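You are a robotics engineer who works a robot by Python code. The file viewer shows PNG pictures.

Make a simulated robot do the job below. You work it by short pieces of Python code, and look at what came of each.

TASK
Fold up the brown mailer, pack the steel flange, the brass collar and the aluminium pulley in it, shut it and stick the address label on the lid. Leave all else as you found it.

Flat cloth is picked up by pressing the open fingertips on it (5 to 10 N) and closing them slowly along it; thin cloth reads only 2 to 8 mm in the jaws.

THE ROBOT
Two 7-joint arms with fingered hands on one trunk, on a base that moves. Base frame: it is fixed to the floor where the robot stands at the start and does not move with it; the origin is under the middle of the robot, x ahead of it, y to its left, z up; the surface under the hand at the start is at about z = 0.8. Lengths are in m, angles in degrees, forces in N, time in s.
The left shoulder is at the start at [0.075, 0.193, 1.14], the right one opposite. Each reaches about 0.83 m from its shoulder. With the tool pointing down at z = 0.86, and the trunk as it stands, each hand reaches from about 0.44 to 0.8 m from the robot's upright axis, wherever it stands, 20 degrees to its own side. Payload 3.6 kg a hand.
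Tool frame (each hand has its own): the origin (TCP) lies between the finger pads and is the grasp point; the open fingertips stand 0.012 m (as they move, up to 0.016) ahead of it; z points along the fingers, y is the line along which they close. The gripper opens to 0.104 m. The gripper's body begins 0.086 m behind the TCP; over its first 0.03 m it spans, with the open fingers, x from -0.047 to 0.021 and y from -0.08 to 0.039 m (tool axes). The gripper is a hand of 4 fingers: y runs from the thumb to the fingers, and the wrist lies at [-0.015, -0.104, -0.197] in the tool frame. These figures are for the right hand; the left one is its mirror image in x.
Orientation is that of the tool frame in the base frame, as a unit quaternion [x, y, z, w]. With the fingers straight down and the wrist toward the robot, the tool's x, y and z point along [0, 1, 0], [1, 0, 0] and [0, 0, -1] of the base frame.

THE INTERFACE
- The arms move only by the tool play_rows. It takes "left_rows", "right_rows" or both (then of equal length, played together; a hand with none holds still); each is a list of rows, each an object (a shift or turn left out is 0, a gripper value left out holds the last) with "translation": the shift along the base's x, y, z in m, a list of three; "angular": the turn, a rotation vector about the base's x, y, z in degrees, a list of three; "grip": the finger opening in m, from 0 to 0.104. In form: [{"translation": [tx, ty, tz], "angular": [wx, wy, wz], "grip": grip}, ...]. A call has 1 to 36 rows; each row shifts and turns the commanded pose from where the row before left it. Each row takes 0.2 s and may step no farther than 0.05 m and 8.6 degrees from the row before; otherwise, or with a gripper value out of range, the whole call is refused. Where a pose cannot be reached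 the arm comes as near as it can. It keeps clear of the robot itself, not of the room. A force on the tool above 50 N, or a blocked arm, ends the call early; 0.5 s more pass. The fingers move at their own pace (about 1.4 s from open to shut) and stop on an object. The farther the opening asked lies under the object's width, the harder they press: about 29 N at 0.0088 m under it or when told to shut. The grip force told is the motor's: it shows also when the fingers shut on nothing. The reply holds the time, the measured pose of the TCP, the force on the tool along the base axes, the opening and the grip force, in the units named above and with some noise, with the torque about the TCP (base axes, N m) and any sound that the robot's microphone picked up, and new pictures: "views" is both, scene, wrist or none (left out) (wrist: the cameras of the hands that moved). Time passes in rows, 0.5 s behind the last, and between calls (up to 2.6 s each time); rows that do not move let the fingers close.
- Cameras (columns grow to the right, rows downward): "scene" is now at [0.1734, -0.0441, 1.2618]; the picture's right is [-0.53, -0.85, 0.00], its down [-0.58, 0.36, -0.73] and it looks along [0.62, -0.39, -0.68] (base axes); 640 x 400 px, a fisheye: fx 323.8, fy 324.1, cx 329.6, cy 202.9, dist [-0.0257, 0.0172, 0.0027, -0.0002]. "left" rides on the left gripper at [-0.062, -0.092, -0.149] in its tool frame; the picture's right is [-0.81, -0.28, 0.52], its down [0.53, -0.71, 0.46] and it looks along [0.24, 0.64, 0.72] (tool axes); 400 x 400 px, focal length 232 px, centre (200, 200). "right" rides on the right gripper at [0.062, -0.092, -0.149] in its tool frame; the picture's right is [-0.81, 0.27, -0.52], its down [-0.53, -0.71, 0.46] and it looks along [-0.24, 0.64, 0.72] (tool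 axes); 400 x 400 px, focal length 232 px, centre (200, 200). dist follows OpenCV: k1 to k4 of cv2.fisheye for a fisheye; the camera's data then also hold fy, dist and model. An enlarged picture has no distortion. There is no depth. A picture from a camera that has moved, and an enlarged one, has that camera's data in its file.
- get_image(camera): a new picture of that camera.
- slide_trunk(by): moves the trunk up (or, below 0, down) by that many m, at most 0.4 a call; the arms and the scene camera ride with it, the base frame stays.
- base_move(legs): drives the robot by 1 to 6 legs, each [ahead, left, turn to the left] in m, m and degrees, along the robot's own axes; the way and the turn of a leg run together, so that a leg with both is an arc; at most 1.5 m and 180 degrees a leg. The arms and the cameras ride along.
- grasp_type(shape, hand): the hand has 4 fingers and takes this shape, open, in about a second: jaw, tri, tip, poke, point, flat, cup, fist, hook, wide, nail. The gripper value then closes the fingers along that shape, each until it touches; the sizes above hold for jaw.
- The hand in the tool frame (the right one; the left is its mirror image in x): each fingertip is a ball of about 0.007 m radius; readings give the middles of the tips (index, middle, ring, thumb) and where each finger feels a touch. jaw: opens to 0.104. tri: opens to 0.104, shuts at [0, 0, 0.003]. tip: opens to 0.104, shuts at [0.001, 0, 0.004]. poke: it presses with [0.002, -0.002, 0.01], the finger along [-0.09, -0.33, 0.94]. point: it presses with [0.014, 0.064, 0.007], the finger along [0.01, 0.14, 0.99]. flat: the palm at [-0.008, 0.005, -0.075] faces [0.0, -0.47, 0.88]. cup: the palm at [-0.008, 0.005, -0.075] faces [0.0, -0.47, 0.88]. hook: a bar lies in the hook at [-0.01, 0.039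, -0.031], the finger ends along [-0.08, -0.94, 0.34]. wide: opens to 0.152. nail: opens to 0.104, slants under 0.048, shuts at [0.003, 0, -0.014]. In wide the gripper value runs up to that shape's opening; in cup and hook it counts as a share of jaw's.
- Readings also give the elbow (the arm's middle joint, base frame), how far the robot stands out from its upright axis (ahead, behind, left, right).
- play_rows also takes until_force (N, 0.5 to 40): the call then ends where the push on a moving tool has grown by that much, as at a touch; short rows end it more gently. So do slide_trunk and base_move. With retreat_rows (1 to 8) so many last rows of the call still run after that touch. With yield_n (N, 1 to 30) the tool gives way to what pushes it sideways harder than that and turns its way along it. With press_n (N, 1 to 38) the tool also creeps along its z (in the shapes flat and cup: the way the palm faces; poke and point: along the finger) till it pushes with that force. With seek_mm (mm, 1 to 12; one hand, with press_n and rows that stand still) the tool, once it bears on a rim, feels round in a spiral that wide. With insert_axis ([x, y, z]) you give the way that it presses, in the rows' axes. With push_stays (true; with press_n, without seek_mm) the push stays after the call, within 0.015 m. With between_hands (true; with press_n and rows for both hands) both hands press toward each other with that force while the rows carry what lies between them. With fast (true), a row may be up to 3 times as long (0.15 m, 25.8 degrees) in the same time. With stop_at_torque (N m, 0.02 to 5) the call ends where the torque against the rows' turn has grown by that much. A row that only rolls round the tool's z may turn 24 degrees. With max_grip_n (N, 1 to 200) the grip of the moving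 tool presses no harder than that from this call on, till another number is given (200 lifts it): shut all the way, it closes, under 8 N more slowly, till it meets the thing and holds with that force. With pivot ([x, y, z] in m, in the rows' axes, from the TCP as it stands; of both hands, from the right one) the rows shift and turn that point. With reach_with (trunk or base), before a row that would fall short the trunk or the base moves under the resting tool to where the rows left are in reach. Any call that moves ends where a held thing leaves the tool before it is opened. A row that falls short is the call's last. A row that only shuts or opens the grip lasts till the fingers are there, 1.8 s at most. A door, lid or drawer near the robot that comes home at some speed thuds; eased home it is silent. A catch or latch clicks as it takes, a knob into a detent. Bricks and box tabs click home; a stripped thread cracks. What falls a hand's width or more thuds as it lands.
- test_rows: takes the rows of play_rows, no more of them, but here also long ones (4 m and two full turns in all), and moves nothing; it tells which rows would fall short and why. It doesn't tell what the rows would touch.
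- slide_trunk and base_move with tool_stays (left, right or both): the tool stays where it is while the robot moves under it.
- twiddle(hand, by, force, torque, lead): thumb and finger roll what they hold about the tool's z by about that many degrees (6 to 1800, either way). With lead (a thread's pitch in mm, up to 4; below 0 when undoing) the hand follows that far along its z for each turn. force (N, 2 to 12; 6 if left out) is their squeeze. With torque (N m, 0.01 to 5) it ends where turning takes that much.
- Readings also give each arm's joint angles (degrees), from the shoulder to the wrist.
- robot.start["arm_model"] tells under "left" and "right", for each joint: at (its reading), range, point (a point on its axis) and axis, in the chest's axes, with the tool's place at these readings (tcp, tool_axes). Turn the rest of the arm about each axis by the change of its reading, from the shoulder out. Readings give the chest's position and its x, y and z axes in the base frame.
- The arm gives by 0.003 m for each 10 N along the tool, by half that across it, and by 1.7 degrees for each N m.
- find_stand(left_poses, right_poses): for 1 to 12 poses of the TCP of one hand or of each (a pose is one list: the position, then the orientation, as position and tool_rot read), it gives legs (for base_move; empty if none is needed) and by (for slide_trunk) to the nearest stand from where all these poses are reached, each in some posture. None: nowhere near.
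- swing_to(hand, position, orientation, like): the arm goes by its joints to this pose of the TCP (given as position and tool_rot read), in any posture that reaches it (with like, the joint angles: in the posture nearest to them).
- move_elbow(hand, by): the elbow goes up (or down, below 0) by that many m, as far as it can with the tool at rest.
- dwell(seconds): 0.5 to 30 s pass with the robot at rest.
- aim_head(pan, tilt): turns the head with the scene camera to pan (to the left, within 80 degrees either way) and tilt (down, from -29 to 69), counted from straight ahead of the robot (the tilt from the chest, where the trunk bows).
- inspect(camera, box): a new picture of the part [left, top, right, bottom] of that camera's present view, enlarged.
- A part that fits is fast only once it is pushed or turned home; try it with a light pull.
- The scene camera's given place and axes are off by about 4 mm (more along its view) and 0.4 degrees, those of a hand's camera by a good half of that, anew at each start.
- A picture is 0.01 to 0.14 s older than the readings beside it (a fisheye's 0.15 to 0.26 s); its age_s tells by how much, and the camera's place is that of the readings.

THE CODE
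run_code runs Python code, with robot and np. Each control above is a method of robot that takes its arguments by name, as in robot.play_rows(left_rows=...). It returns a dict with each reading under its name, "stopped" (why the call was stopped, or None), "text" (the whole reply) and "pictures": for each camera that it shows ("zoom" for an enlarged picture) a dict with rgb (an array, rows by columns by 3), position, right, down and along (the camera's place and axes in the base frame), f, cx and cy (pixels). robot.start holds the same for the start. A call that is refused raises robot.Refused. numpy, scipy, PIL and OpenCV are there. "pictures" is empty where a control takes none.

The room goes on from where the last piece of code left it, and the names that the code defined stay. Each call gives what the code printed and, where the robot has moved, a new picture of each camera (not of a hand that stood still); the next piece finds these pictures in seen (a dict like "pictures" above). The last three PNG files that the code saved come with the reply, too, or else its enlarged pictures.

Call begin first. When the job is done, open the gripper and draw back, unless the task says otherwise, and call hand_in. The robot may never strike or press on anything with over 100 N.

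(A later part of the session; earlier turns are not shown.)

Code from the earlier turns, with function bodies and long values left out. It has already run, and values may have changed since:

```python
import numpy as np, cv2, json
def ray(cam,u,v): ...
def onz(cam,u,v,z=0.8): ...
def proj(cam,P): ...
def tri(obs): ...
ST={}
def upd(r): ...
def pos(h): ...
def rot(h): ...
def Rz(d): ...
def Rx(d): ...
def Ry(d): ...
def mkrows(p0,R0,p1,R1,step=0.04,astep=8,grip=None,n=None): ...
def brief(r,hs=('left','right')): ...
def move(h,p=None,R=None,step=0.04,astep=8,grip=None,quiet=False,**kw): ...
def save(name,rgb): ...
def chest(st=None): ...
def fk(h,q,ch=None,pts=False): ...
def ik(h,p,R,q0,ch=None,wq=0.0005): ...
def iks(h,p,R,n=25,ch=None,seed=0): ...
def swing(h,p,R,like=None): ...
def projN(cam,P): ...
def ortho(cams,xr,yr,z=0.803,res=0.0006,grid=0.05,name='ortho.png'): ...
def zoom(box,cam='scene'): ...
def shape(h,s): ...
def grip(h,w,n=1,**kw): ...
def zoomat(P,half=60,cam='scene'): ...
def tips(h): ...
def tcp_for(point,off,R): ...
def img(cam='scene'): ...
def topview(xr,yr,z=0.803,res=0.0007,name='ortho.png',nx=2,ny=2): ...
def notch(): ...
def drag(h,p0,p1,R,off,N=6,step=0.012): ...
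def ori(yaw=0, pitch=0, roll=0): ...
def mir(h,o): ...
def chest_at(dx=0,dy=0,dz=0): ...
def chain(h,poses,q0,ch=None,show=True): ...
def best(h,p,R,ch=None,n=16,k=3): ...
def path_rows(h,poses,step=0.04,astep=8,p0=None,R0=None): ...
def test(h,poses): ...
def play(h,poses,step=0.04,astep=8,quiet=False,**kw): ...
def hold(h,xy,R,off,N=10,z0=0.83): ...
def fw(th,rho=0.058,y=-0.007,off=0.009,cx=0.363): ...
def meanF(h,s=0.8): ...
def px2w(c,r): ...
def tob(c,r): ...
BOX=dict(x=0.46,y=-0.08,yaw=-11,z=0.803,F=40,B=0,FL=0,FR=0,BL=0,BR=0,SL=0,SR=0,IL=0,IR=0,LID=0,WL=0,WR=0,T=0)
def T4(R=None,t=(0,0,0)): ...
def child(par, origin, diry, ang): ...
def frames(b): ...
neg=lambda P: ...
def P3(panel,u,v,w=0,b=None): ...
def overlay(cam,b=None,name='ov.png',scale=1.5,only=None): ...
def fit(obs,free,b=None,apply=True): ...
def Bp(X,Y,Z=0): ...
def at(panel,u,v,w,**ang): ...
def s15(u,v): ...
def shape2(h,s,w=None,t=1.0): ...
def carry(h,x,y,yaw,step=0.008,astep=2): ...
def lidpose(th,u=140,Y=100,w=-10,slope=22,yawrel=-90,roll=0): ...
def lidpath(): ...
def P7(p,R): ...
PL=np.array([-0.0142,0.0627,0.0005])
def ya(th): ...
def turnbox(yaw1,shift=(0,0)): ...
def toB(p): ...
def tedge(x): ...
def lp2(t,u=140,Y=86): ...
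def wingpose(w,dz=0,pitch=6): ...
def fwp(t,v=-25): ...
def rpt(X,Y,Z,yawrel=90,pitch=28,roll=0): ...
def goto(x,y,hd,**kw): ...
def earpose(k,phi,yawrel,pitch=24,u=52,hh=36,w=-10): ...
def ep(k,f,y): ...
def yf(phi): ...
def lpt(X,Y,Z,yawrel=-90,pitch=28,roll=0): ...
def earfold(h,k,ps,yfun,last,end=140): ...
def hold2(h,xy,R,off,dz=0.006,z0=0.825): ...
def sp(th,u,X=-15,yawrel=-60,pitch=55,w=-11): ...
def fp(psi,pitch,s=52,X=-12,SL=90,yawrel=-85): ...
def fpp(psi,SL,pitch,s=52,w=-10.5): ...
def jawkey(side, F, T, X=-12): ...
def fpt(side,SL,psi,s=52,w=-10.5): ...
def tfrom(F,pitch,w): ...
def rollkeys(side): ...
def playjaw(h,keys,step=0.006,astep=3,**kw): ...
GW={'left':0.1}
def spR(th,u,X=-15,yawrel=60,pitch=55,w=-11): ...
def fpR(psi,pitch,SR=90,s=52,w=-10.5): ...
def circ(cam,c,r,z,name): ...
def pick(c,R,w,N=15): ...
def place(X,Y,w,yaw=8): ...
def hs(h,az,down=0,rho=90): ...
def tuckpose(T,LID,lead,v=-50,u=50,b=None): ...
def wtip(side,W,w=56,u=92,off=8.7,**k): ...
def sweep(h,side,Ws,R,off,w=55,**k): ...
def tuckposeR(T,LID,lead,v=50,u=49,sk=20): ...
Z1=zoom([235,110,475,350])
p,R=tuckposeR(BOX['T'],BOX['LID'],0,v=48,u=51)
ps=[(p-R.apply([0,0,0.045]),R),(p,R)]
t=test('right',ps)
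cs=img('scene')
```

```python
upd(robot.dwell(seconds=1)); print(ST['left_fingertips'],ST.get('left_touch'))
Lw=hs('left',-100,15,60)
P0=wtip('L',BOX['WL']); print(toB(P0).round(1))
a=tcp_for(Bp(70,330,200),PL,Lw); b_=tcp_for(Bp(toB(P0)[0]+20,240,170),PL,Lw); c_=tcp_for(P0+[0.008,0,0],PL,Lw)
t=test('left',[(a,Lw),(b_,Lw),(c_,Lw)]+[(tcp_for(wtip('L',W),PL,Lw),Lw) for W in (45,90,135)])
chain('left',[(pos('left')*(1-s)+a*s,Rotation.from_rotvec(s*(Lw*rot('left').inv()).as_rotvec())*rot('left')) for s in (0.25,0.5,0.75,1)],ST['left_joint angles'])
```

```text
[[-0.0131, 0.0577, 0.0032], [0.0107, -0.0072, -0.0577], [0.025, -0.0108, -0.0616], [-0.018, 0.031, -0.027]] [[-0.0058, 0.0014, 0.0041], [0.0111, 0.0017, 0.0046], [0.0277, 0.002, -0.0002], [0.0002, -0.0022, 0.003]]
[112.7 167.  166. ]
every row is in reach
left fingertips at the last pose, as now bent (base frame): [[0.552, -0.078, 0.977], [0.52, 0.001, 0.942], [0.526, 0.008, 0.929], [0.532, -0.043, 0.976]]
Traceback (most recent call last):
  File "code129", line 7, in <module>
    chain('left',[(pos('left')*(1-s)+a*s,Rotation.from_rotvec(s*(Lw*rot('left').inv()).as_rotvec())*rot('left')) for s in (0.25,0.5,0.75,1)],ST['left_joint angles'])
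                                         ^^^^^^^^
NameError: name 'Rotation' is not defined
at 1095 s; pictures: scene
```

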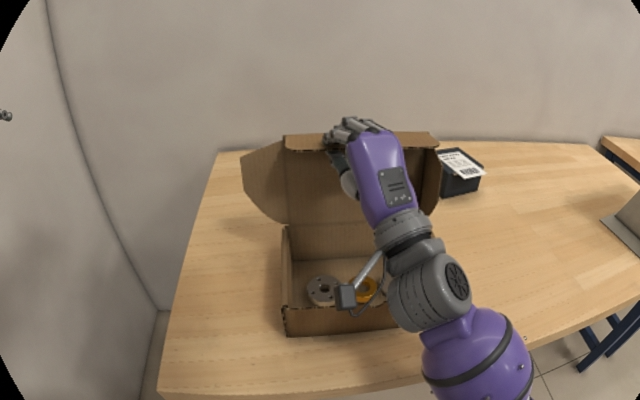

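```python
from scipy.spatial.transform import Rotation
print(wtip('L',135))
play('left',[(a,Lw),(b_,Lw)],step=0.03,astep=7)
print(ST['left_fingertips'],[toB(t).round(0) for t in tips('left')],ST['left_elbow'])
cl=img('left'); overlay(cl,name='ov2.png',scale=2,only=['LID','T','WL','B','SL','F'])
```

```text
[ 0.5557 -0.0756  0.9807]
left p [0.5873 0.104  0.933 ] F [-0.1, 0.7, 0.3] w 0.0 gF 0.0 J [73.0, 25.5, -3.6, 58.1, 115.0, -77.7, -24.2]
  >> right_touch: [[0.0046, 0.0018, 0.0039], [-0.01, 0.0016, 0.0051], [-0.0277, 0.0024, 0.0006], [0.0, -0.001, 0.0027]]
  >> left joints allow a turn about the tool's z of: [20.0, -140.0]
   err [-0.0008 -0.002   0.002 ] 0.3
[[-0.0131, 0.0577, 0.0032], [0.0107, -0.0072, -0.0577], [0.025, -0.0108, -0.0616], [-0.018, 0.031, -0.027]] [array([128., 237., 168.]), array([ 97., 316., 132.]), array([102., 323., 120.]), array([108., 273., 167.])] [0.2552, 0.2608, 0.8992]
at 1100 s; pictures: scene, left, ov2.png
```

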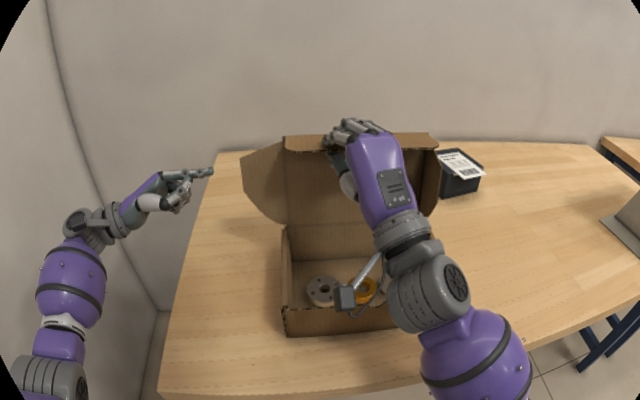

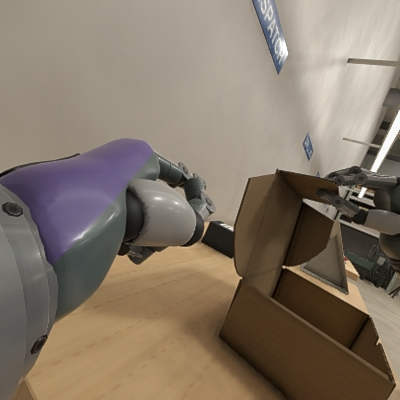

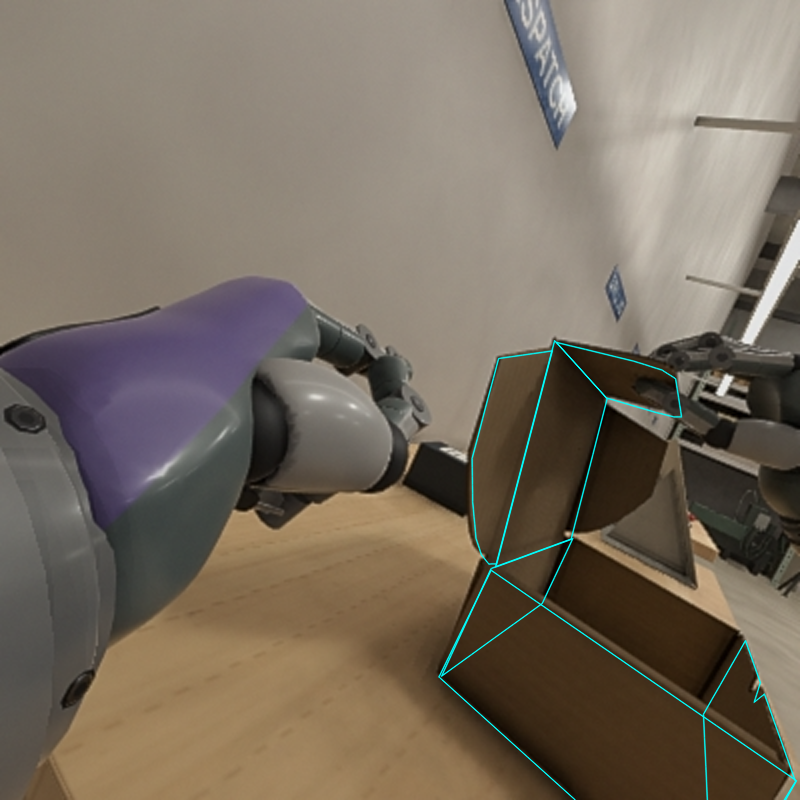

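```python
r=robot.dwell(seconds=0.5); print('left_fingertips' in r, r.get('left_fingertips')); upd(r)
PL2=np.array(ST['left_fingertips'][0])
play('left',[(tcp_for(P0+[0.008,-0.002,0],PL2,Lw),Lw)],step=0.015,until_force=3)
sweep('left','L',range(0,91,10),Lw,PL2,until_force=6)
print(meanF('left',0.6),[toB(t).round(0) for t in tips('left')][0],ST['left_fingertips'][0])
cs=img('scene'); overlay(cs,dict(BOX,WL=90),name='ov1.png',only=['LID','T','WL','WR','B','F'])
```

```text
True [[-0.0131, 0.0577, 0.0032], [0.0107, -0.0072, -0.0577], [0.025, -0.0108, -0.0616], [-0.018, 0.031, -0.027]]
left p [0.5797 0.0342 0.9293] F [-0.4, 0.4, 0.7] w 0.0 gF 0.1 J [68.5, 21.4, -7.7, 69.6, 112.2, -68.3, -19.8]
  >> right_touch: [[0.0055, 0.0014, 0.0044], [-0.0103, 0.0024, 0.004], [-0.027, 0.0011, 0.0003], [-0.0003, -0.0013, 0.0039]]
  >> left joints allow a turn about the tool's z of: [40.0, -150.0]
   err [-0.0011  0.0024 -0.0017] 0.3
left p [ 0.5077 -0.0137  0.9453] F [1.1, 1.7, -0.4] w 0.0961 gF 0.0 J [55.0, 22.9, -8.4, 96.5, 106.4, -57.8, -6.8]
  >> left_touch: [[-0.0189, 0.0685, 0.0056], -, -, -]
  >> right_touch: [[0.0058, 0.001, 0.0044], [-0.0104, 0.0022, 0.0037], [-0.0269, 0.0017, 0.0], [-0.0004, -0.0007, 0.0026]]
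  >> left joints allow a turn about the tool's z of: [90.0, -190.0]
   err [ 0.002  -0.0007  0.0008] 0.3
[0.67 1.12 0.13] [ 51. 122. 184.] [-0.0139, 0.062, -0.0004]
at 1109 s; pictures: scene, left, ov1.png
```

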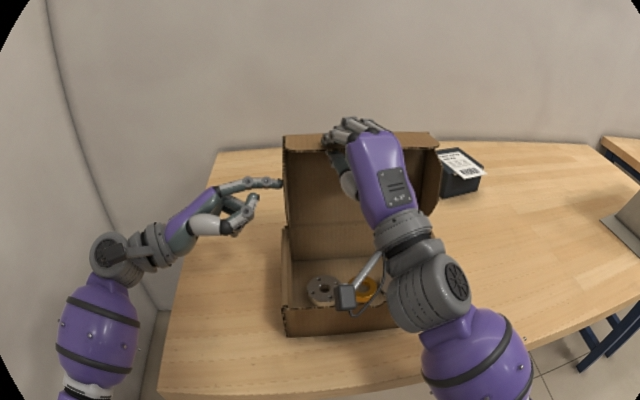

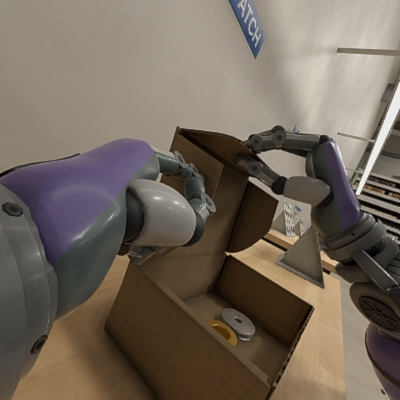

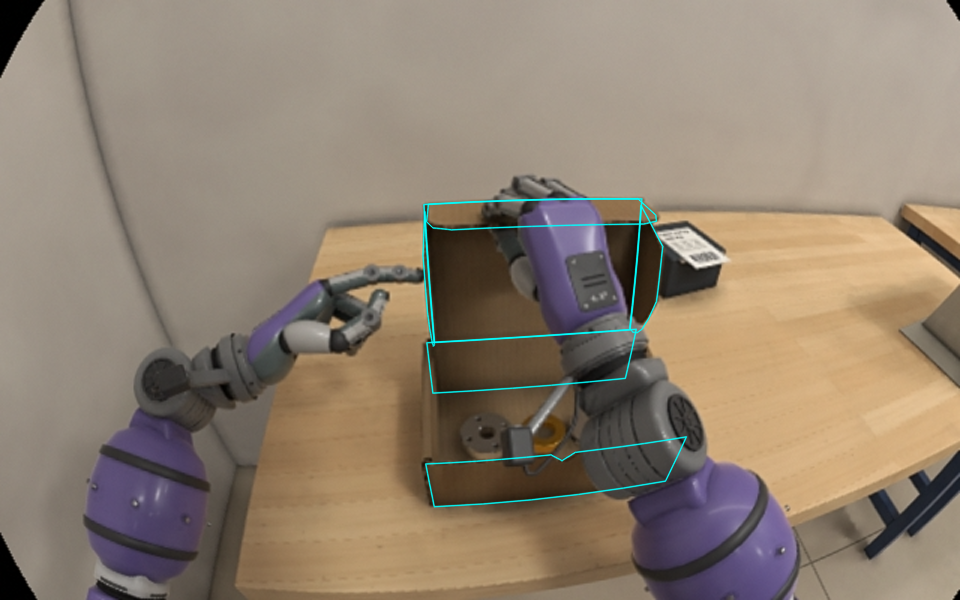

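```python
sweep('left','L',[100,110,120,127,133],Lw,PL,until_force=6)
print(meanF('left',0.6),[toB(t).round(0) for t in tips('left')][0])
cr=img('right'); overlay(cr,dict(BOX,WL=133),name='ov4.png',scale=2,only=['LID','T','WL','B'])
sweep('left','L',[120,105,90,75],Lw,PL,quiet=True)
move('left',pos('left')+[-0.0,0.05,0],Lw,quiet=True)
Z1=zoom([230,120,370,260]); overlay(Z1,dict(BOX,WL=90,y=BOX['y']-0.002),name='z1.png',scale=1.2,only=['LID','T','WL','B','SL'])
```

```text
left p [ 0.5124 -0.054   0.9383] F [-1.5, 2.5, -0.1] w 0.0002 gF 0.0 J [55.9, 19.4, -12.8, 95.8, 103.4, -54.1, -7.4]
  >> left_touch: [[-0.0111, 0.0685, 0.0054], -, -, -]
  >> right_touch: [[0.0054, 0.0023, 0.0042], [-0.0099, 0.0019, 0.0037], [-0.0261, 0.002, 0.0], [-0.0001, -0.0013, 0.0034]]
  >> left joints allow a turn about the tool's z of: [90.0, -200.0]
   err [ 0.0017 -0.0002 -0.0004] 0.3
[-1.36  1.63  0.91] [ 54.  80. 177.]
at 1115 s; pictures: scene, left, ov4.png, z1.png
```

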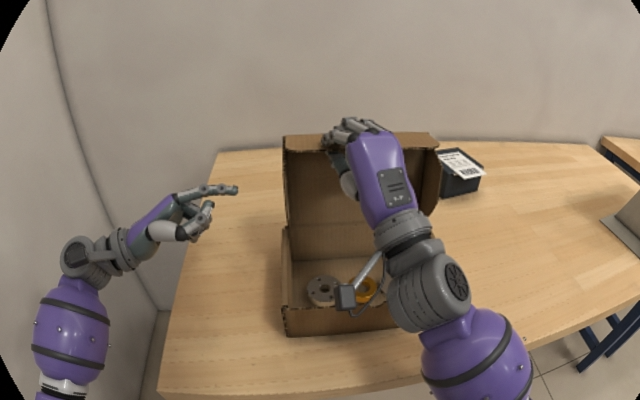

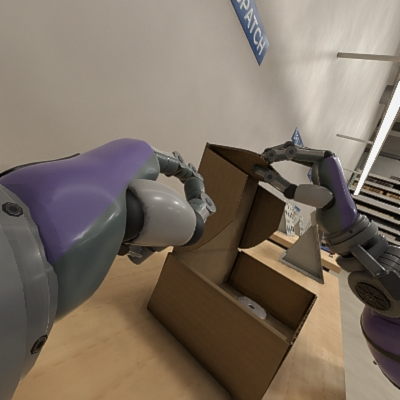

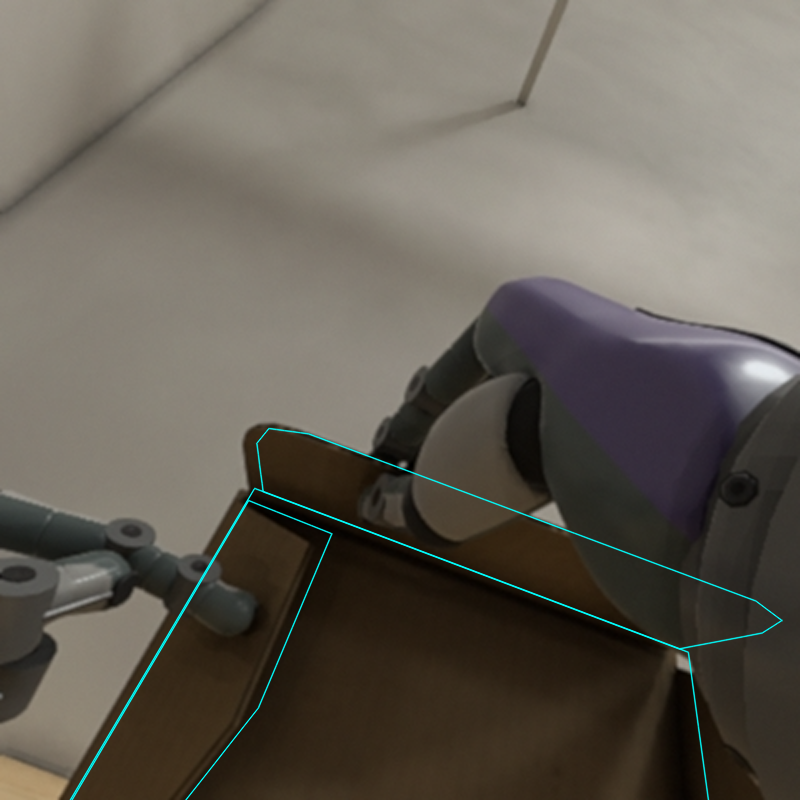

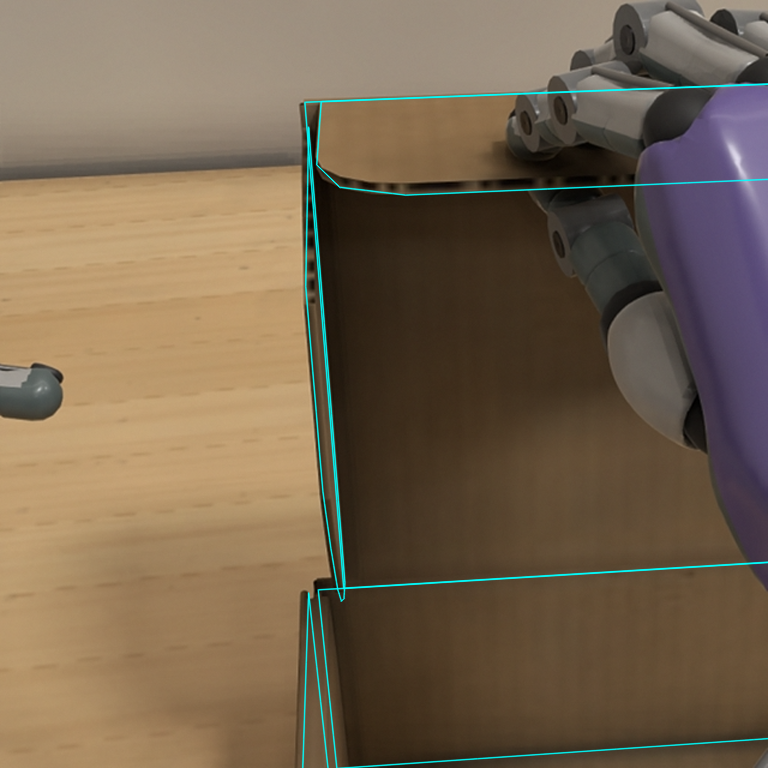

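```python
BOX['WL']=92
play('right',[tuckposeR(85,-8,-2,v=48,u=51),tuckposeR(75,-5,-2,v=48,u=51)],step=0.005,astep=2.5,quiet=True)
grip('right',0.035,2)
R=rot('right'); move('right',pos('right')-R.apply([0,0,0.04]),R,step=0.015,quiet=True)
BOX.update(T=74,LID=-5)
def fz(f,z,Y=0):
    h=toB(P3('LID',0,0,0)); return Bp(h[0]-f,Y,h[2]+z)
def lidpt(phi,u,off=8.7):
    a=np.radians(phi); return np.array([u*np.cos(a)-off*np.sin(a),u*np.sin(a)+off*np.cos(a)])
def tuckpt(phi,T,a_,off=8.7):
    a=np.radians(phi-T); return lidpt(phi,154,0)+np.array([a_*np.cos(a)-off*np.sin(a),a_*np.sin(a)+off*np.cos(a)])
def key2(F,T,Y=0):
    F=np.array(F,float); T=np.array(T,float); d=F-T; pitch=np.degrees(np.arctan2(d[1],-d[0])); R=ori(BOX['yaw'],pitch); m=(F+T)/2
    return fz(m[0],m[1],Y)-R.apply([0,0,0.003]),R,(np.linalg.norm(d)-14)/1000,pitch
def key1(F,pitch,d=117,Y=0):
    a=np.radians(pitch); return key2(F,np.array(F)+d*np.array([np.cos(a),-np.sin(a)]),Y)
K1=[key1(lidpt(96,135,20)+[0,60],3),key1(lidpt(96,135,18),3),key1(lidpt(85,135),3),key1(lidpt(70,130),3),key1(lidpt(55,120),3),key1(lidpt(42,110),3),key1(lidpt(33,100),5)]
K2=[key2(lidpt(32,74),tuckpt(32,106,55)),key2(lidpt(20,74),[158,12])]
for k in K1+K2: print(toB(k[0]).round(0),round(k[2],3),round(k[3],1))
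c0,C0=chest(); bx,by,_=ST['robot x, y, heading']; print(toB(P3('LID',0,0,0)))
for xb,yb in ((-0.11,-0.07),(-0.10,-0.15)):
    ch=(c0+[xb-bx,yb-by,0],C0); print('base',xb,yb)
    ps=[k[:2] for k in (K1[0],K1[1],K1[4],K1[6],K2[0],K2[1])]
    o=iks('right',*ps[2],n=12,ch=ch); q=chain('right',ps[2::-1],o[0][1],ch,show=False); chain('right',ps,q,ch)
```

```text
[ 57.   0. 271.] 0.103 3.0
[ 55.   0. 211.] 0.103 3.0
[ 20.   0. 214.] 0.103 3.0
[-14.   0. 204.] 0.103 3.0
[-39.   0. 182.] 0.103 3.0
[-53.   0. 158.] 0.103 3.0
[-56.   0. 138.] 0.103 5.0
[-25.   0. 120.] 0.083 9.1
[-32.   0. 104.] 0.08 13.2
[81.2471  0.     78.4806]
base -0.11 -0.07
0 [ 132.   24.  -71.   77. -118.   88. -132.] e 0.0000 0.0 mg 27 elbow [ 0.27 -0.37  1.15] wrist [ 0.44 -0.17  1.27]
1 [ 133.   29.  -85.   83. -115.   77. -124.] e 0.0000 0.0 mg 37 elbow [ 0.26 -0.39  1.15] wrist [ 0.44 -0.17  1.21]
2 [ 144.   38. -100.  110. -113.   75. -104.] e 0.0000 0.0 mg 26 elbow [ 0.23 -0.43  1.18] wrist [ 0.35 -0.17  1.18]
3 [ 139.   40. -102.  117. -122.   75.  -96.] e 0.0000 0.0 mg 27 elbow [ 0.23 -0.44  1.16] wrist [ 0.32 -0.17  1.13]
4 [ 138.   38. -108.  114. -129.   69.  -93.] e 0.0000 0.0 mg 30 elbow [ 0.23 -0.43  1.16] wrist [ 0.34 -0.17  1.1 ]
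5 [ 135.   39. -108.  118. -139.   71.  -88.] e 0.0000 0.0 mg 25 elbow [ 0.23 -0.44  1.14] wrist [ 0.32 -0.17  1.08]
base -0.1 -0.15
0 [ 135.   14.  -76.   73. -117.   87. -125.] e 0.0000 0.0 mg 28 elbow [ 0.29 -0.39  1.17] wrist [ 0.44 -0.17  1.27]
1 [ 129.   17.  -78.   79. -122.   85. -120.] e 0.0000 0.0 mg 30 elbow [ 0.29 -0.41  1.13] wrist [ 0.44 -0.17  1.21]
2 [ 138.   25.  -93.  106. -116.   83.  -98.] e 0.0000 0.0 mg 32 elbow [ 0.27 -0.45  1.17] wrist [ 0.35 -0.17  1.18]
3 [ 133.   26.  -95.  113. -124.   84.  -91.] e 0.0000 0.0 mg 31 elbow [ 0.27 -0.46  1.15] wrist [ 0.32 -0.17  1.13]
4 [ 134.   25. -102.  109. -130.   77.  -88.] e 0.0000 0.0 mg 34 elbow [ 0.28 -0.45  1.15] wrist [ 0.34 -0.17  1.1 ]
5 [ 131.   25. -103.  113. -138.   80.  -84.] e 0.0000 0.0 mg 26 elbow [ 0.28 -0.45  1.13] wrist [ 0.32 -0.17  1.08]
at 1119 s; pictures: scene, right
```

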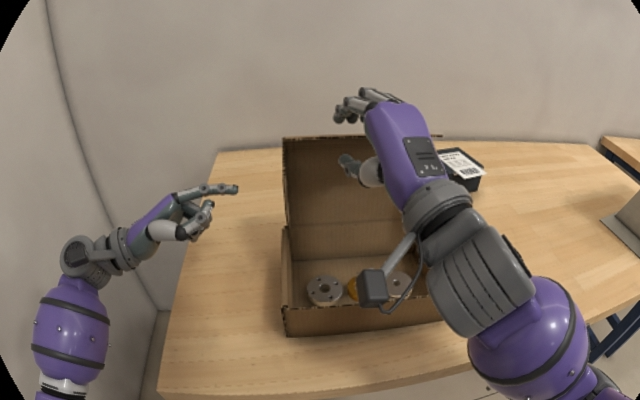

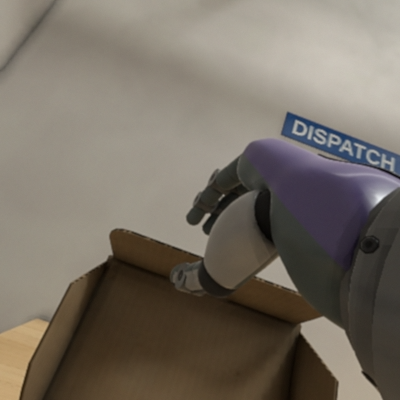

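```python
goto(-0.10,-0.068,0.1)
r=upd(robot.slide_trunk(by=0.06)); print(ST['chest position'],pos('right'),pos('left'),r['stopped'])
ps=[(np.array([0.50,-0.14,1.17]),ori(5,35)),K1[0][:2]]
t=test('right',ps+[k[:2] for k in K1[1:]+K2])
q=chain('right',ps+[k[:2] for k in K1[1::2]+K2],ST['right_joint angles'])
```

```text
base [-0.094, -0.0711, 0.1] None [0.599, 0.279, 0.406, 0.412]
[-0.0393, -0.0675, 1.163] [ 0.4483 -0.1224  1.1267] [0.4368 0.0468 0.9988] None
every row is in reach
right fingertips at the last pose, as now bent (base frame): [[0.496, -0.149, 0.91], [0.497, -0.167, 0.91], [0.496, -0.183, 0.914], [0.447, -0.156, 0.899]]
0 [ 93.  18. -32. 119.  14. -99.  36.] e 0.0000 0.0 mg 16 elbow [ 0.26 -0.34  1.04] wrist [ 0.3  -0.17  1.27]
1 [ 102.   15.  -38.   83.   31. -101.   34.] e 0.0000 0.0 mg 14 elbow [ 0.28 -0.32  1.08] wrist [ 0.44 -0.17  1.27]
2 [ 95.  18. -41.  87.  30. -96.  37.] e 0.0000 0.0 mg 19 elbow [ 0.26 -0.34  1.05] wrist [ 0.44 -0.17  1.21]
3 [  93.   26.  -47.  106.   36. -102.   50.] e 0.0000 0.0 mg 13 elbow [ 0.25 -0.38  1.04] wrist [ 0.37 -0.17  1.2 ]
4 [  85.   30.  -48.  116.   32. -102.   54.] e 0.0000 0.0 mg 13 elbow [ 0.22 -0.4   1.01] wrist [ 0.33 -0.17  1.15]
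5 [ 80.  31. -51. 114.  23. -91.  55.] e 0.0000 0.0 mg 24 elbow [ 0.21 -0.4   0.99] wrist [ 0.34 -0.17  1.1 ]
6 [ 76.  33. -53. 117.  16. -87.  58.] e 0.0000 0.0 mg 27 elbow [ 0.19 -0.41  0.98] wrist [ 0.32 -0.17  1.08]
at 1122 s; pictures: scene, right, left
```

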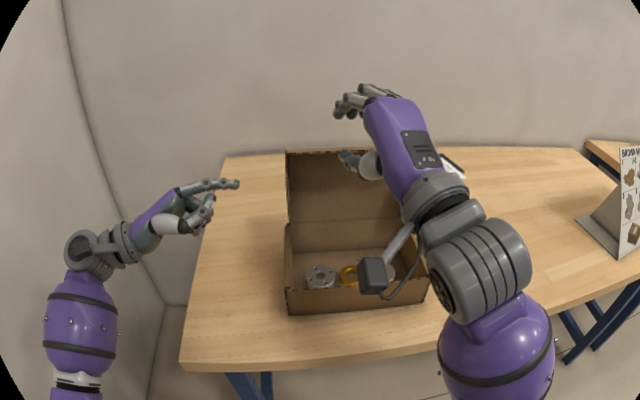

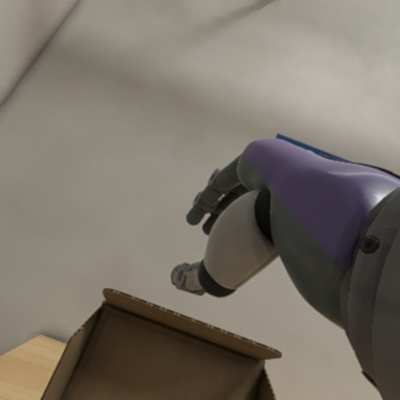

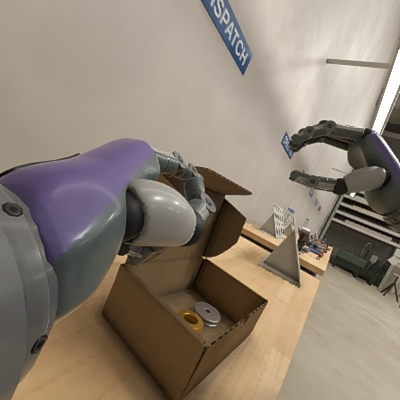

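```python
grip('right',0.103,2,max_grip_n=12)
play('right',ps,step=0.03,astep=6,quiet=True)
play('right',[K1[1][:2]],step=0.012,until_force=3)
print([toB(t).round(0) for t in tips('right')])
cl=img('left'); overlay(cl,name='ov2.png',scale=2,only=['LID','T','WL','B','SL','F'])
```

```text
right p [ 0.557  -0.1557  1.0133] F [-0.1, -0.5, 0.5] w 0.0979 gF 0.1 J [92.6, 14.3, -35.5, 86.6, 25.0, -97.8, 33.1]
  >> right_touch: [[0.007, 0.0439, -0.0183], -, -, -]
  >> right joints allow a turn about the tool's z of: [90.0, -90.0]
   err [ 0.0003 -0.0016 -0.0005] 0.2
[array([115.,   5., 210.]), array([112., -13., 209.]), array([114., -28., 213.]), array([ -5.,  -1., 205.])]
at 1133 s; pictures: scene, right, ov2.png
```

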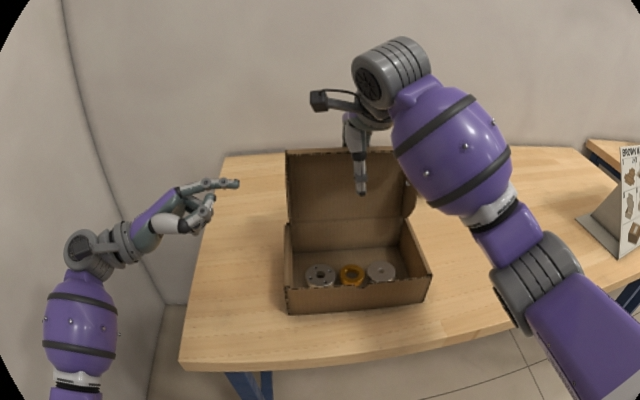

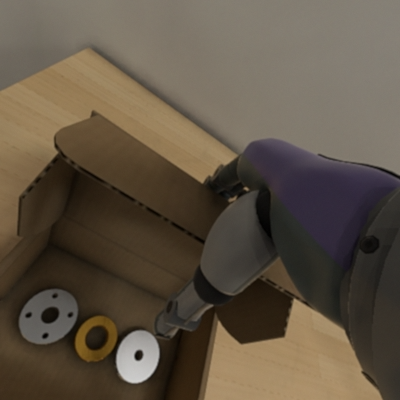

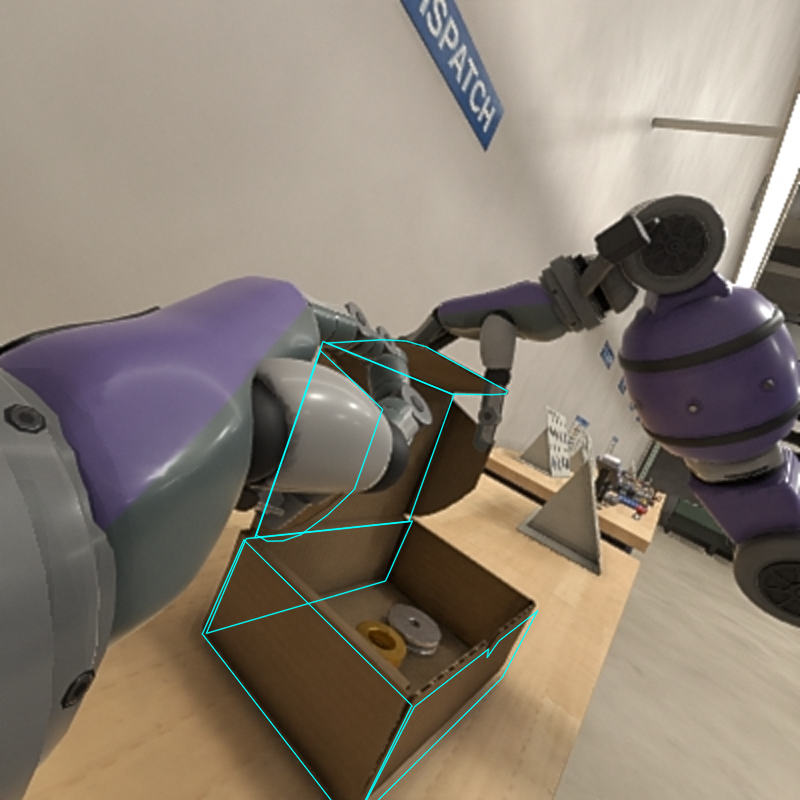

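```python
play('right',[k[:2] for k in K1[2:5]],step=0.008,astep=3,until_force=4)
print(meanF('right',0.6),[toB(t).round(0) for t in tips('right')])
b=dict(BOX,LID=90+1.3-55)
cl=img('left'); overlay(cl,b,name='ov2.png',scale=2,only=['LID','T','WL','WR','B','SL','F'])
Z1=zoom([260,150,450,340]); overlay(Z1,dict(b,y=BOX['y']-0.002),name='z1.png',scale=1.3,only=['LID','T','WL','WR','F'])
```

```text
right p [ 0.4649 -0.1553  0.9855] F [1.3, -0.8, 2.7] w 0.0953 gF 0.1 J [80.9, 20.0, -35.7, 112.3, 24.4, -108.4, 41.9]
  >> right_touch: [[0.0047, 0.0464, 0.0078], -, -, -]
  >> right joints allow a turn about the tool's z of: [130.0, -200.0]
   err [ 0.0019 -0.0004  0.0008] 0.2
[ 0.52 -0.57  2.03] [array([ 13.,   5., 179.]), array([ 20., -12., 181.]), array([ 22., -27., 185.]), array([-98.,  -0., 177.])]
at 1141 s; pictures: scene, right, ov2.png, z1.png
```

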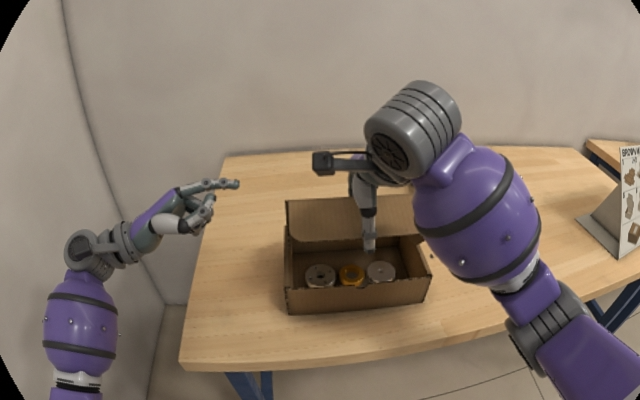

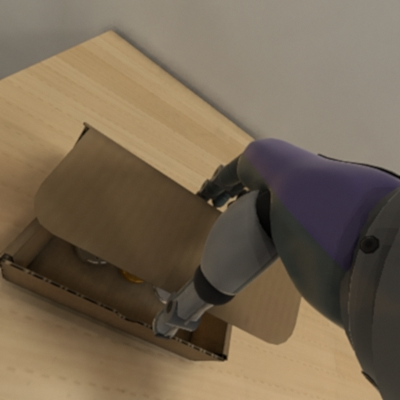

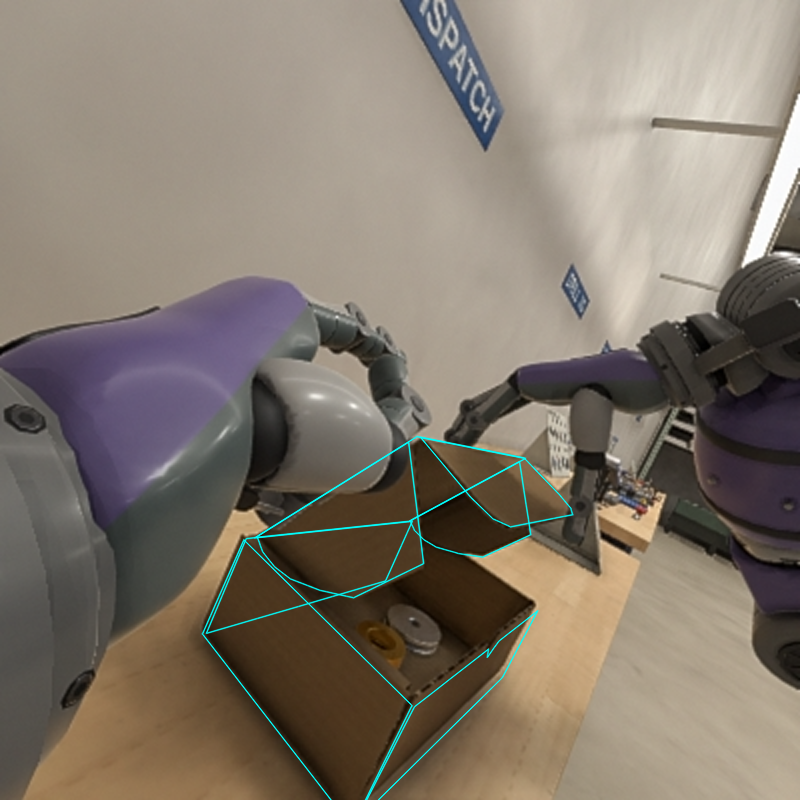

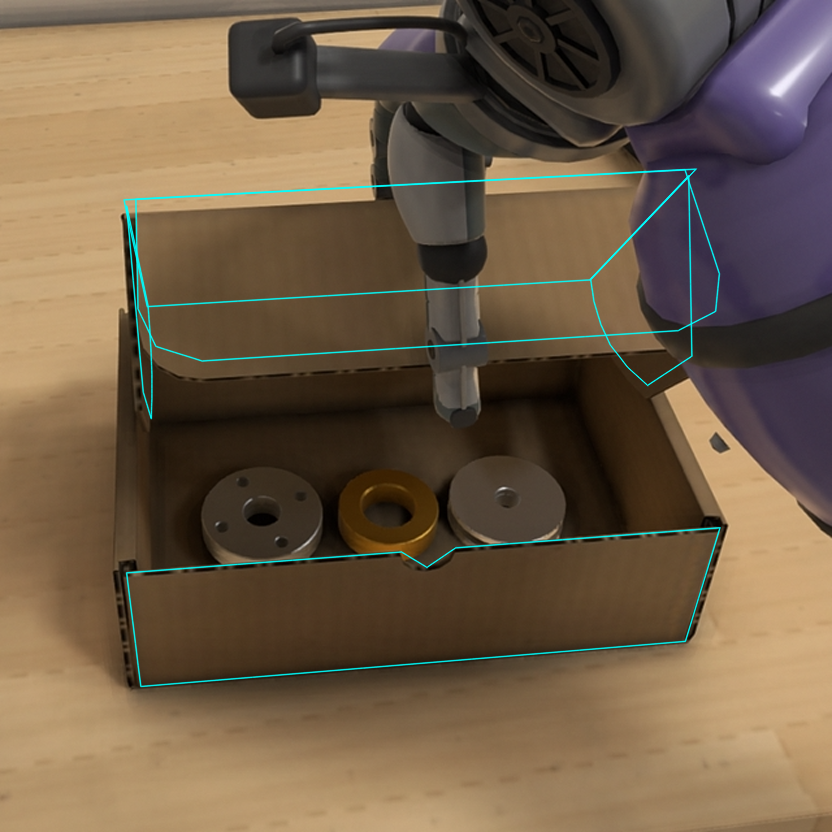

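```python
def tofz(P):
    h=toB(P3('LID',0,0,0)); q=toB(P); return np.array([h[0]-q[0],q[2]-h[2]])
def report():
    t=tips('right'); F=[tofz(x) for x in t[:3]]; T=tofz(t[3])
    ph=[np.degrees(np.arctan2(f[1],f[0])-np.arcsin(8.7/np.linalg.norm(f))) for f in F]
    print('fingers',np.round(F,1).tolist(),'phi',np.round(ph,1),'thumb',T.round(1),'F',ST.get('right_mean force'))
K1[6]=key1(lidpt(35,100),5)
play('right',[k[:2] for k in K1[5:7]],step=0.008,astep=3,until_force=4)
meanF('right',0.6); report()
b=dict(BOX,LID=90+1.3-35)
cl=img('left'); overlay(cl,b,name='ov2.png',scale=2,only=['LID','T','WL','WR','B','SL','F'])
Z1=zoom([260,160,450,350]); overlay(Z1,dict(b,y=BOX['y']-0.002),name='z1.png',scale=1.3,only=['LID','T','F'])
```

```text
right p [ 0.4464 -0.1547  0.9452] F [-0.8, -0.3, 3.0] w 0.0954 gF 0.1 J [73.2, 22.6, -37.8, 118.0, 19.5, -104.1, 44.4]
  >> right_touch: [[0.0058, 0.0458, 0.0099], -, -, -]
  >> right joints allow a turn about the tool's z of: [20.0, -220.0]
   err [-0.0014  0.0003  0.0013] 0.2
fingers [[85.3, 63.0], [79.6, 64.3], [77.8, 68.5]] phi [31.8 34.1 36.5] thumb [196.8  56. ] F [0.47, 0.42, 1.5]
at 1147 s; pictures: scene, right, ov2.png, z1.png
```

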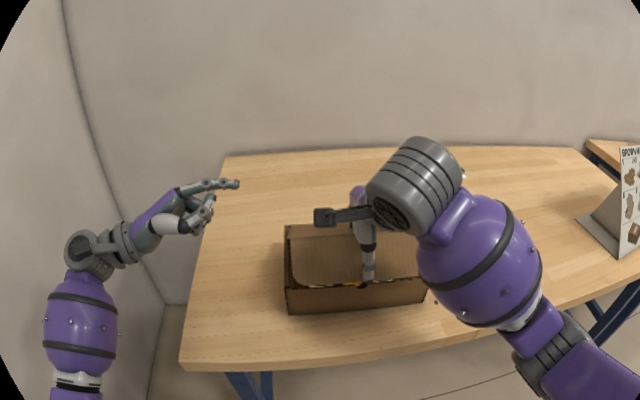

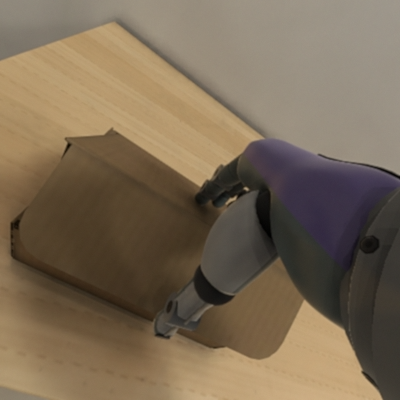

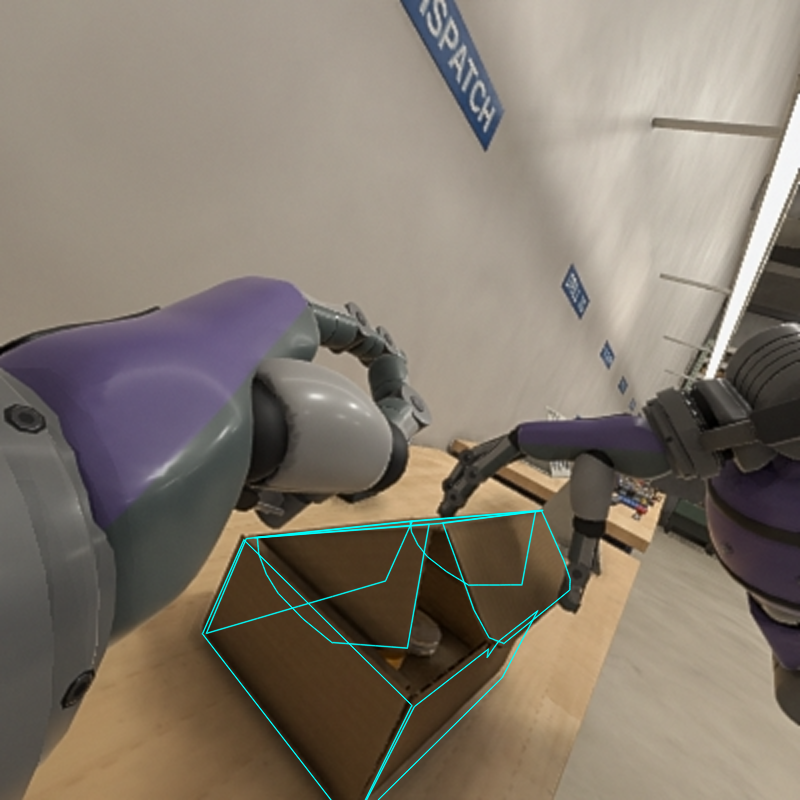

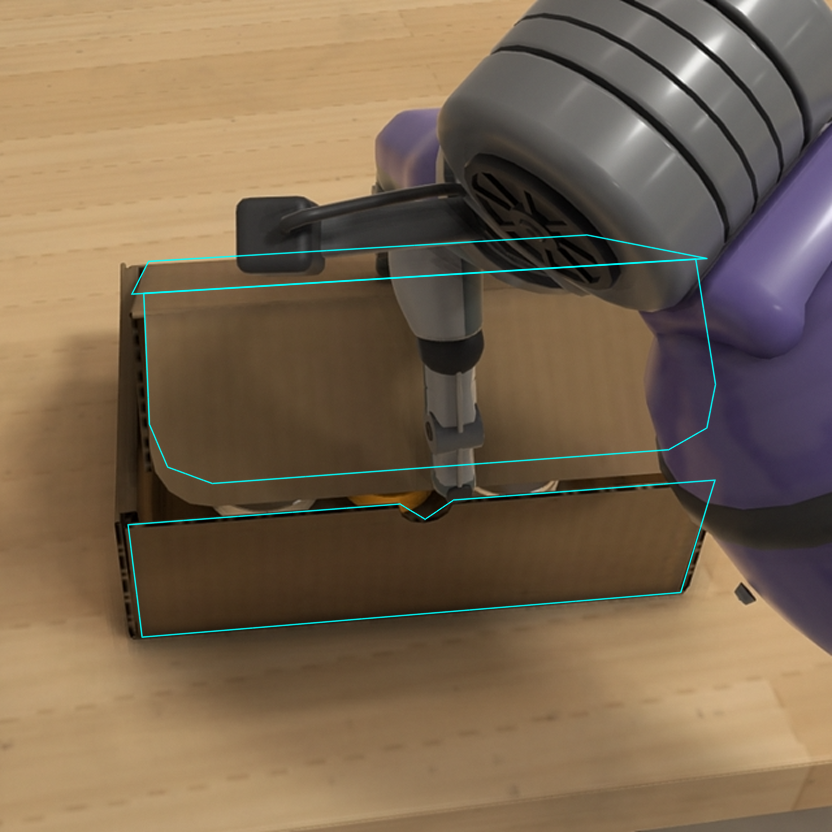

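```python
kA=key1(lidpt(37,74),7)
play('right',[kA[:2]],step=0.005,astep=2,until_force=5)
meanF('right',0.6); report(); print(ST.get('right_touch'))
def solveT(phi,th):
    Ts=np.arange(60,125,0.25); C=lidpt(phi,154,0); best_=None
    for T in Ts:
        a=np.radians(phi-T); n=np.array([-np.sin(a),np.cos(a)]); d=np.array([np.cos(a),np.sin(a)])
        e=abs((th-C)@n-8.7)
        if best_ is None or e<best_[0]: best_=(e,T,(th-C)@d)
    return best_[1],round(best_[2],1),tuckpt(phi,best_[1],72,0).round(1)
def show():
    t=tips('right'); F=[tofz(x) for x in t[:3]]; th=tofz(t[3])
    phi=min(np.degrees(np.arctan2(f[1],f[0])-np.arcsin(8.7/np.linalg.norm(f))) for f in F)
    T,a_,tip=solveT(phi,th); print('phi %.1f T %.1f a %.1f tip'%(phi,T,a_),tip)
    b=dict(BOX,LID=180-BOX['B']-phi,T=T)
    cl=img('left'); overlay(cl,b,name='ov2.png',scale=2,only=['LID','T','F'])
    Z1=zoom([260,170,450,360]); overlay(Z1,dict(b,y=BOX['y']-0.002),name='z1.png',scale=1.3,only=['LID','T','F'])
show()
```

```text
right p [ 0.4693 -0.1547  0.9275] F [-2.0, -0.9, 1.7] w 0.096 gF 0.0 J [72.4, 22.5, -38.8, 113.4, 17.1, -97.9, 43.4]
  >> right_touch: [[0.0055, 0.0454, 0.0102], -, -, [0.0, -0.0552, 0.0066]]
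  >> right joints allow a turn about the tool's z of: [30.0, -210.0]
   err [-0.0017  0.0001 -0.0013] 0.2
fingers [[64.9, 46.7], [56.7, 48.9], [55.0, 53.2]] phi [29.5 34.1 37.5] thumb [171.2  37.4] F [-1.92, -0.66, 2.02]
[[0.0063, 0.046, 0.0092], None, None, [0.0018, -0.0534, 0.0055]]
phi 29.5 T 84.8 a 52.8 tip [175.1  16.7]
at 1154 s; pictures: scene, right, ov2.png, z1.png
```

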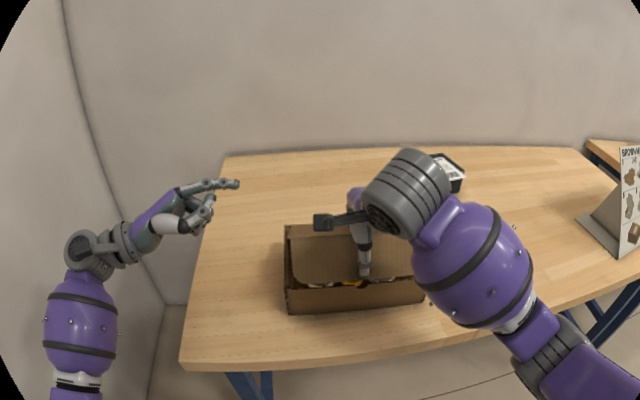

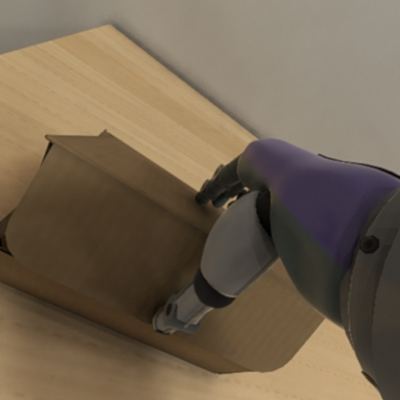

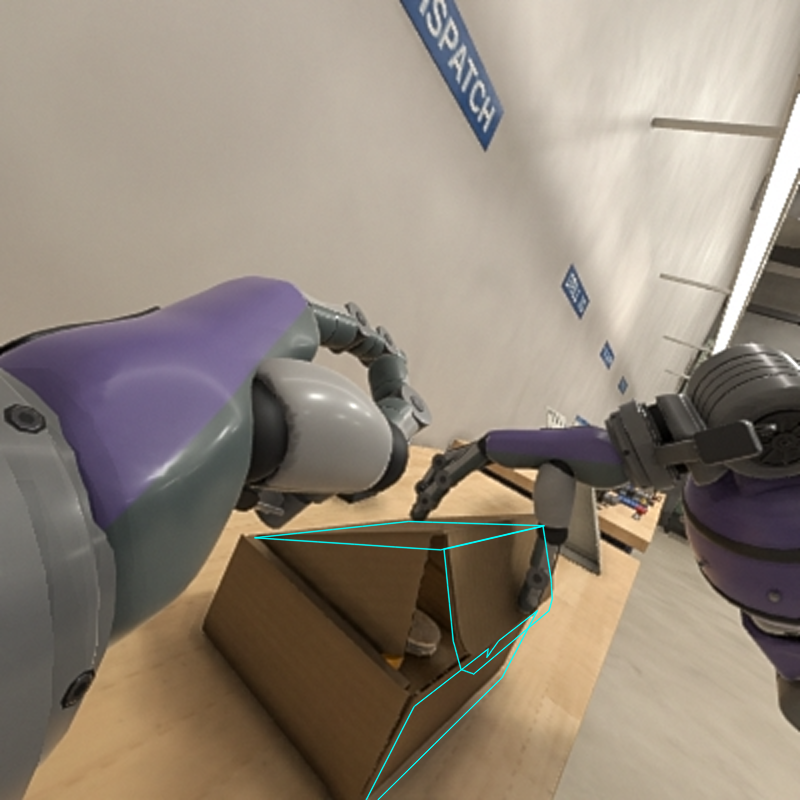

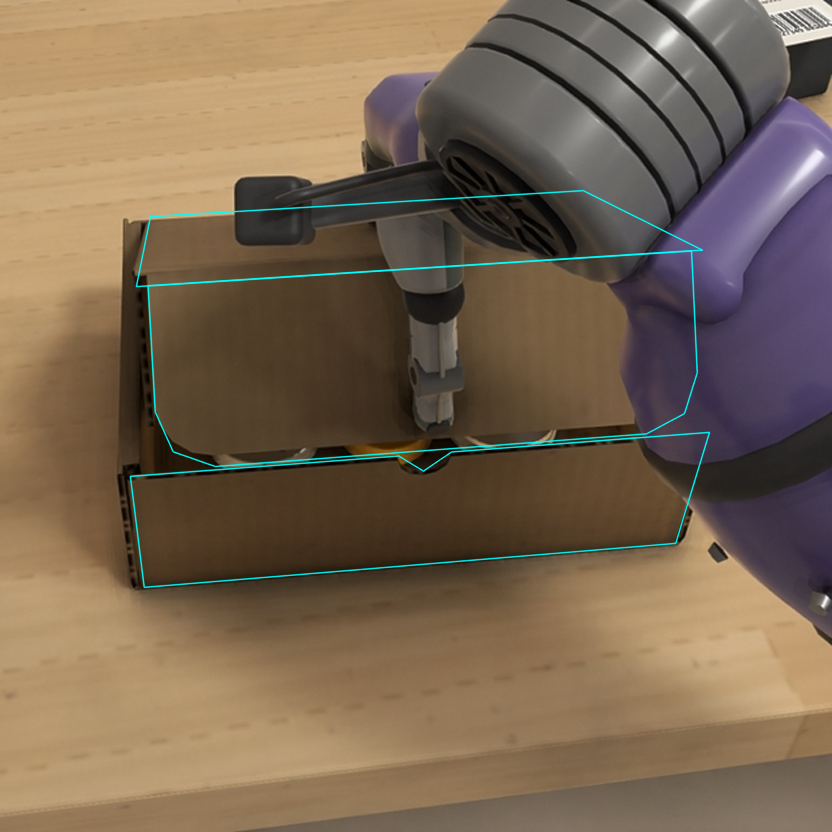

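```python
GW['right']=0.103
CUR={'m':tofz(kA[0]+kA[1].apply([0,0,0.003])),'pitch':7.0,'w':0.103}
def step(df=0,dz=0,dp=0,dw=0,**kw):
    # relative step in (f,z), pitch, opening
    p=pos('right'); R=rot('right'); Rn=ori(BOX['yaw'],CUR['pitch']+dp)
    pn=p+Rz(BOX['yaw']).apply([-df/1000,0,dz/1000])
    CUR['pitch']+=dp; CUR['w']+=dw
    r=playjaw('right',[(pn,Rn,CUR['w'])],step=0.002,astep=1,**kw)
    meanF('right',0.6); report(); print(ST.get('right_touch')); return r
step(df=-4.5,dz=-2.5,dp=4,dw=-0.008)
show()
```

```text
right p [ 0.4748 -0.1545  0.9258] F [-2.2, -0.1, 0.7] w 0.0918 gF 0.0 J [70.7, 23.4, -39.6, 114.6, 13.8, -94.3, 44.1]
  >> right_touch: [-, -, -, [0.0002, -0.049, 0.0057]]
  >> right joints allow a turn about the tool's z of: [80.0, -220.0]
fingers [[55.9, 47.9], [53.1, 50.3], [52.0, 53.4]] phi [33.8 36.6 39.1] thumb [160.9  32.4] F [-2.61, 0.39, 0.77]
[None, None, None, [0.0, -0.0491, 0.0051]]
phi 33.8 T 100.0 a 62.0 tip [157.   19.8]
at 1160 s; pictures: scene, right, ov2.png, z1.png
```

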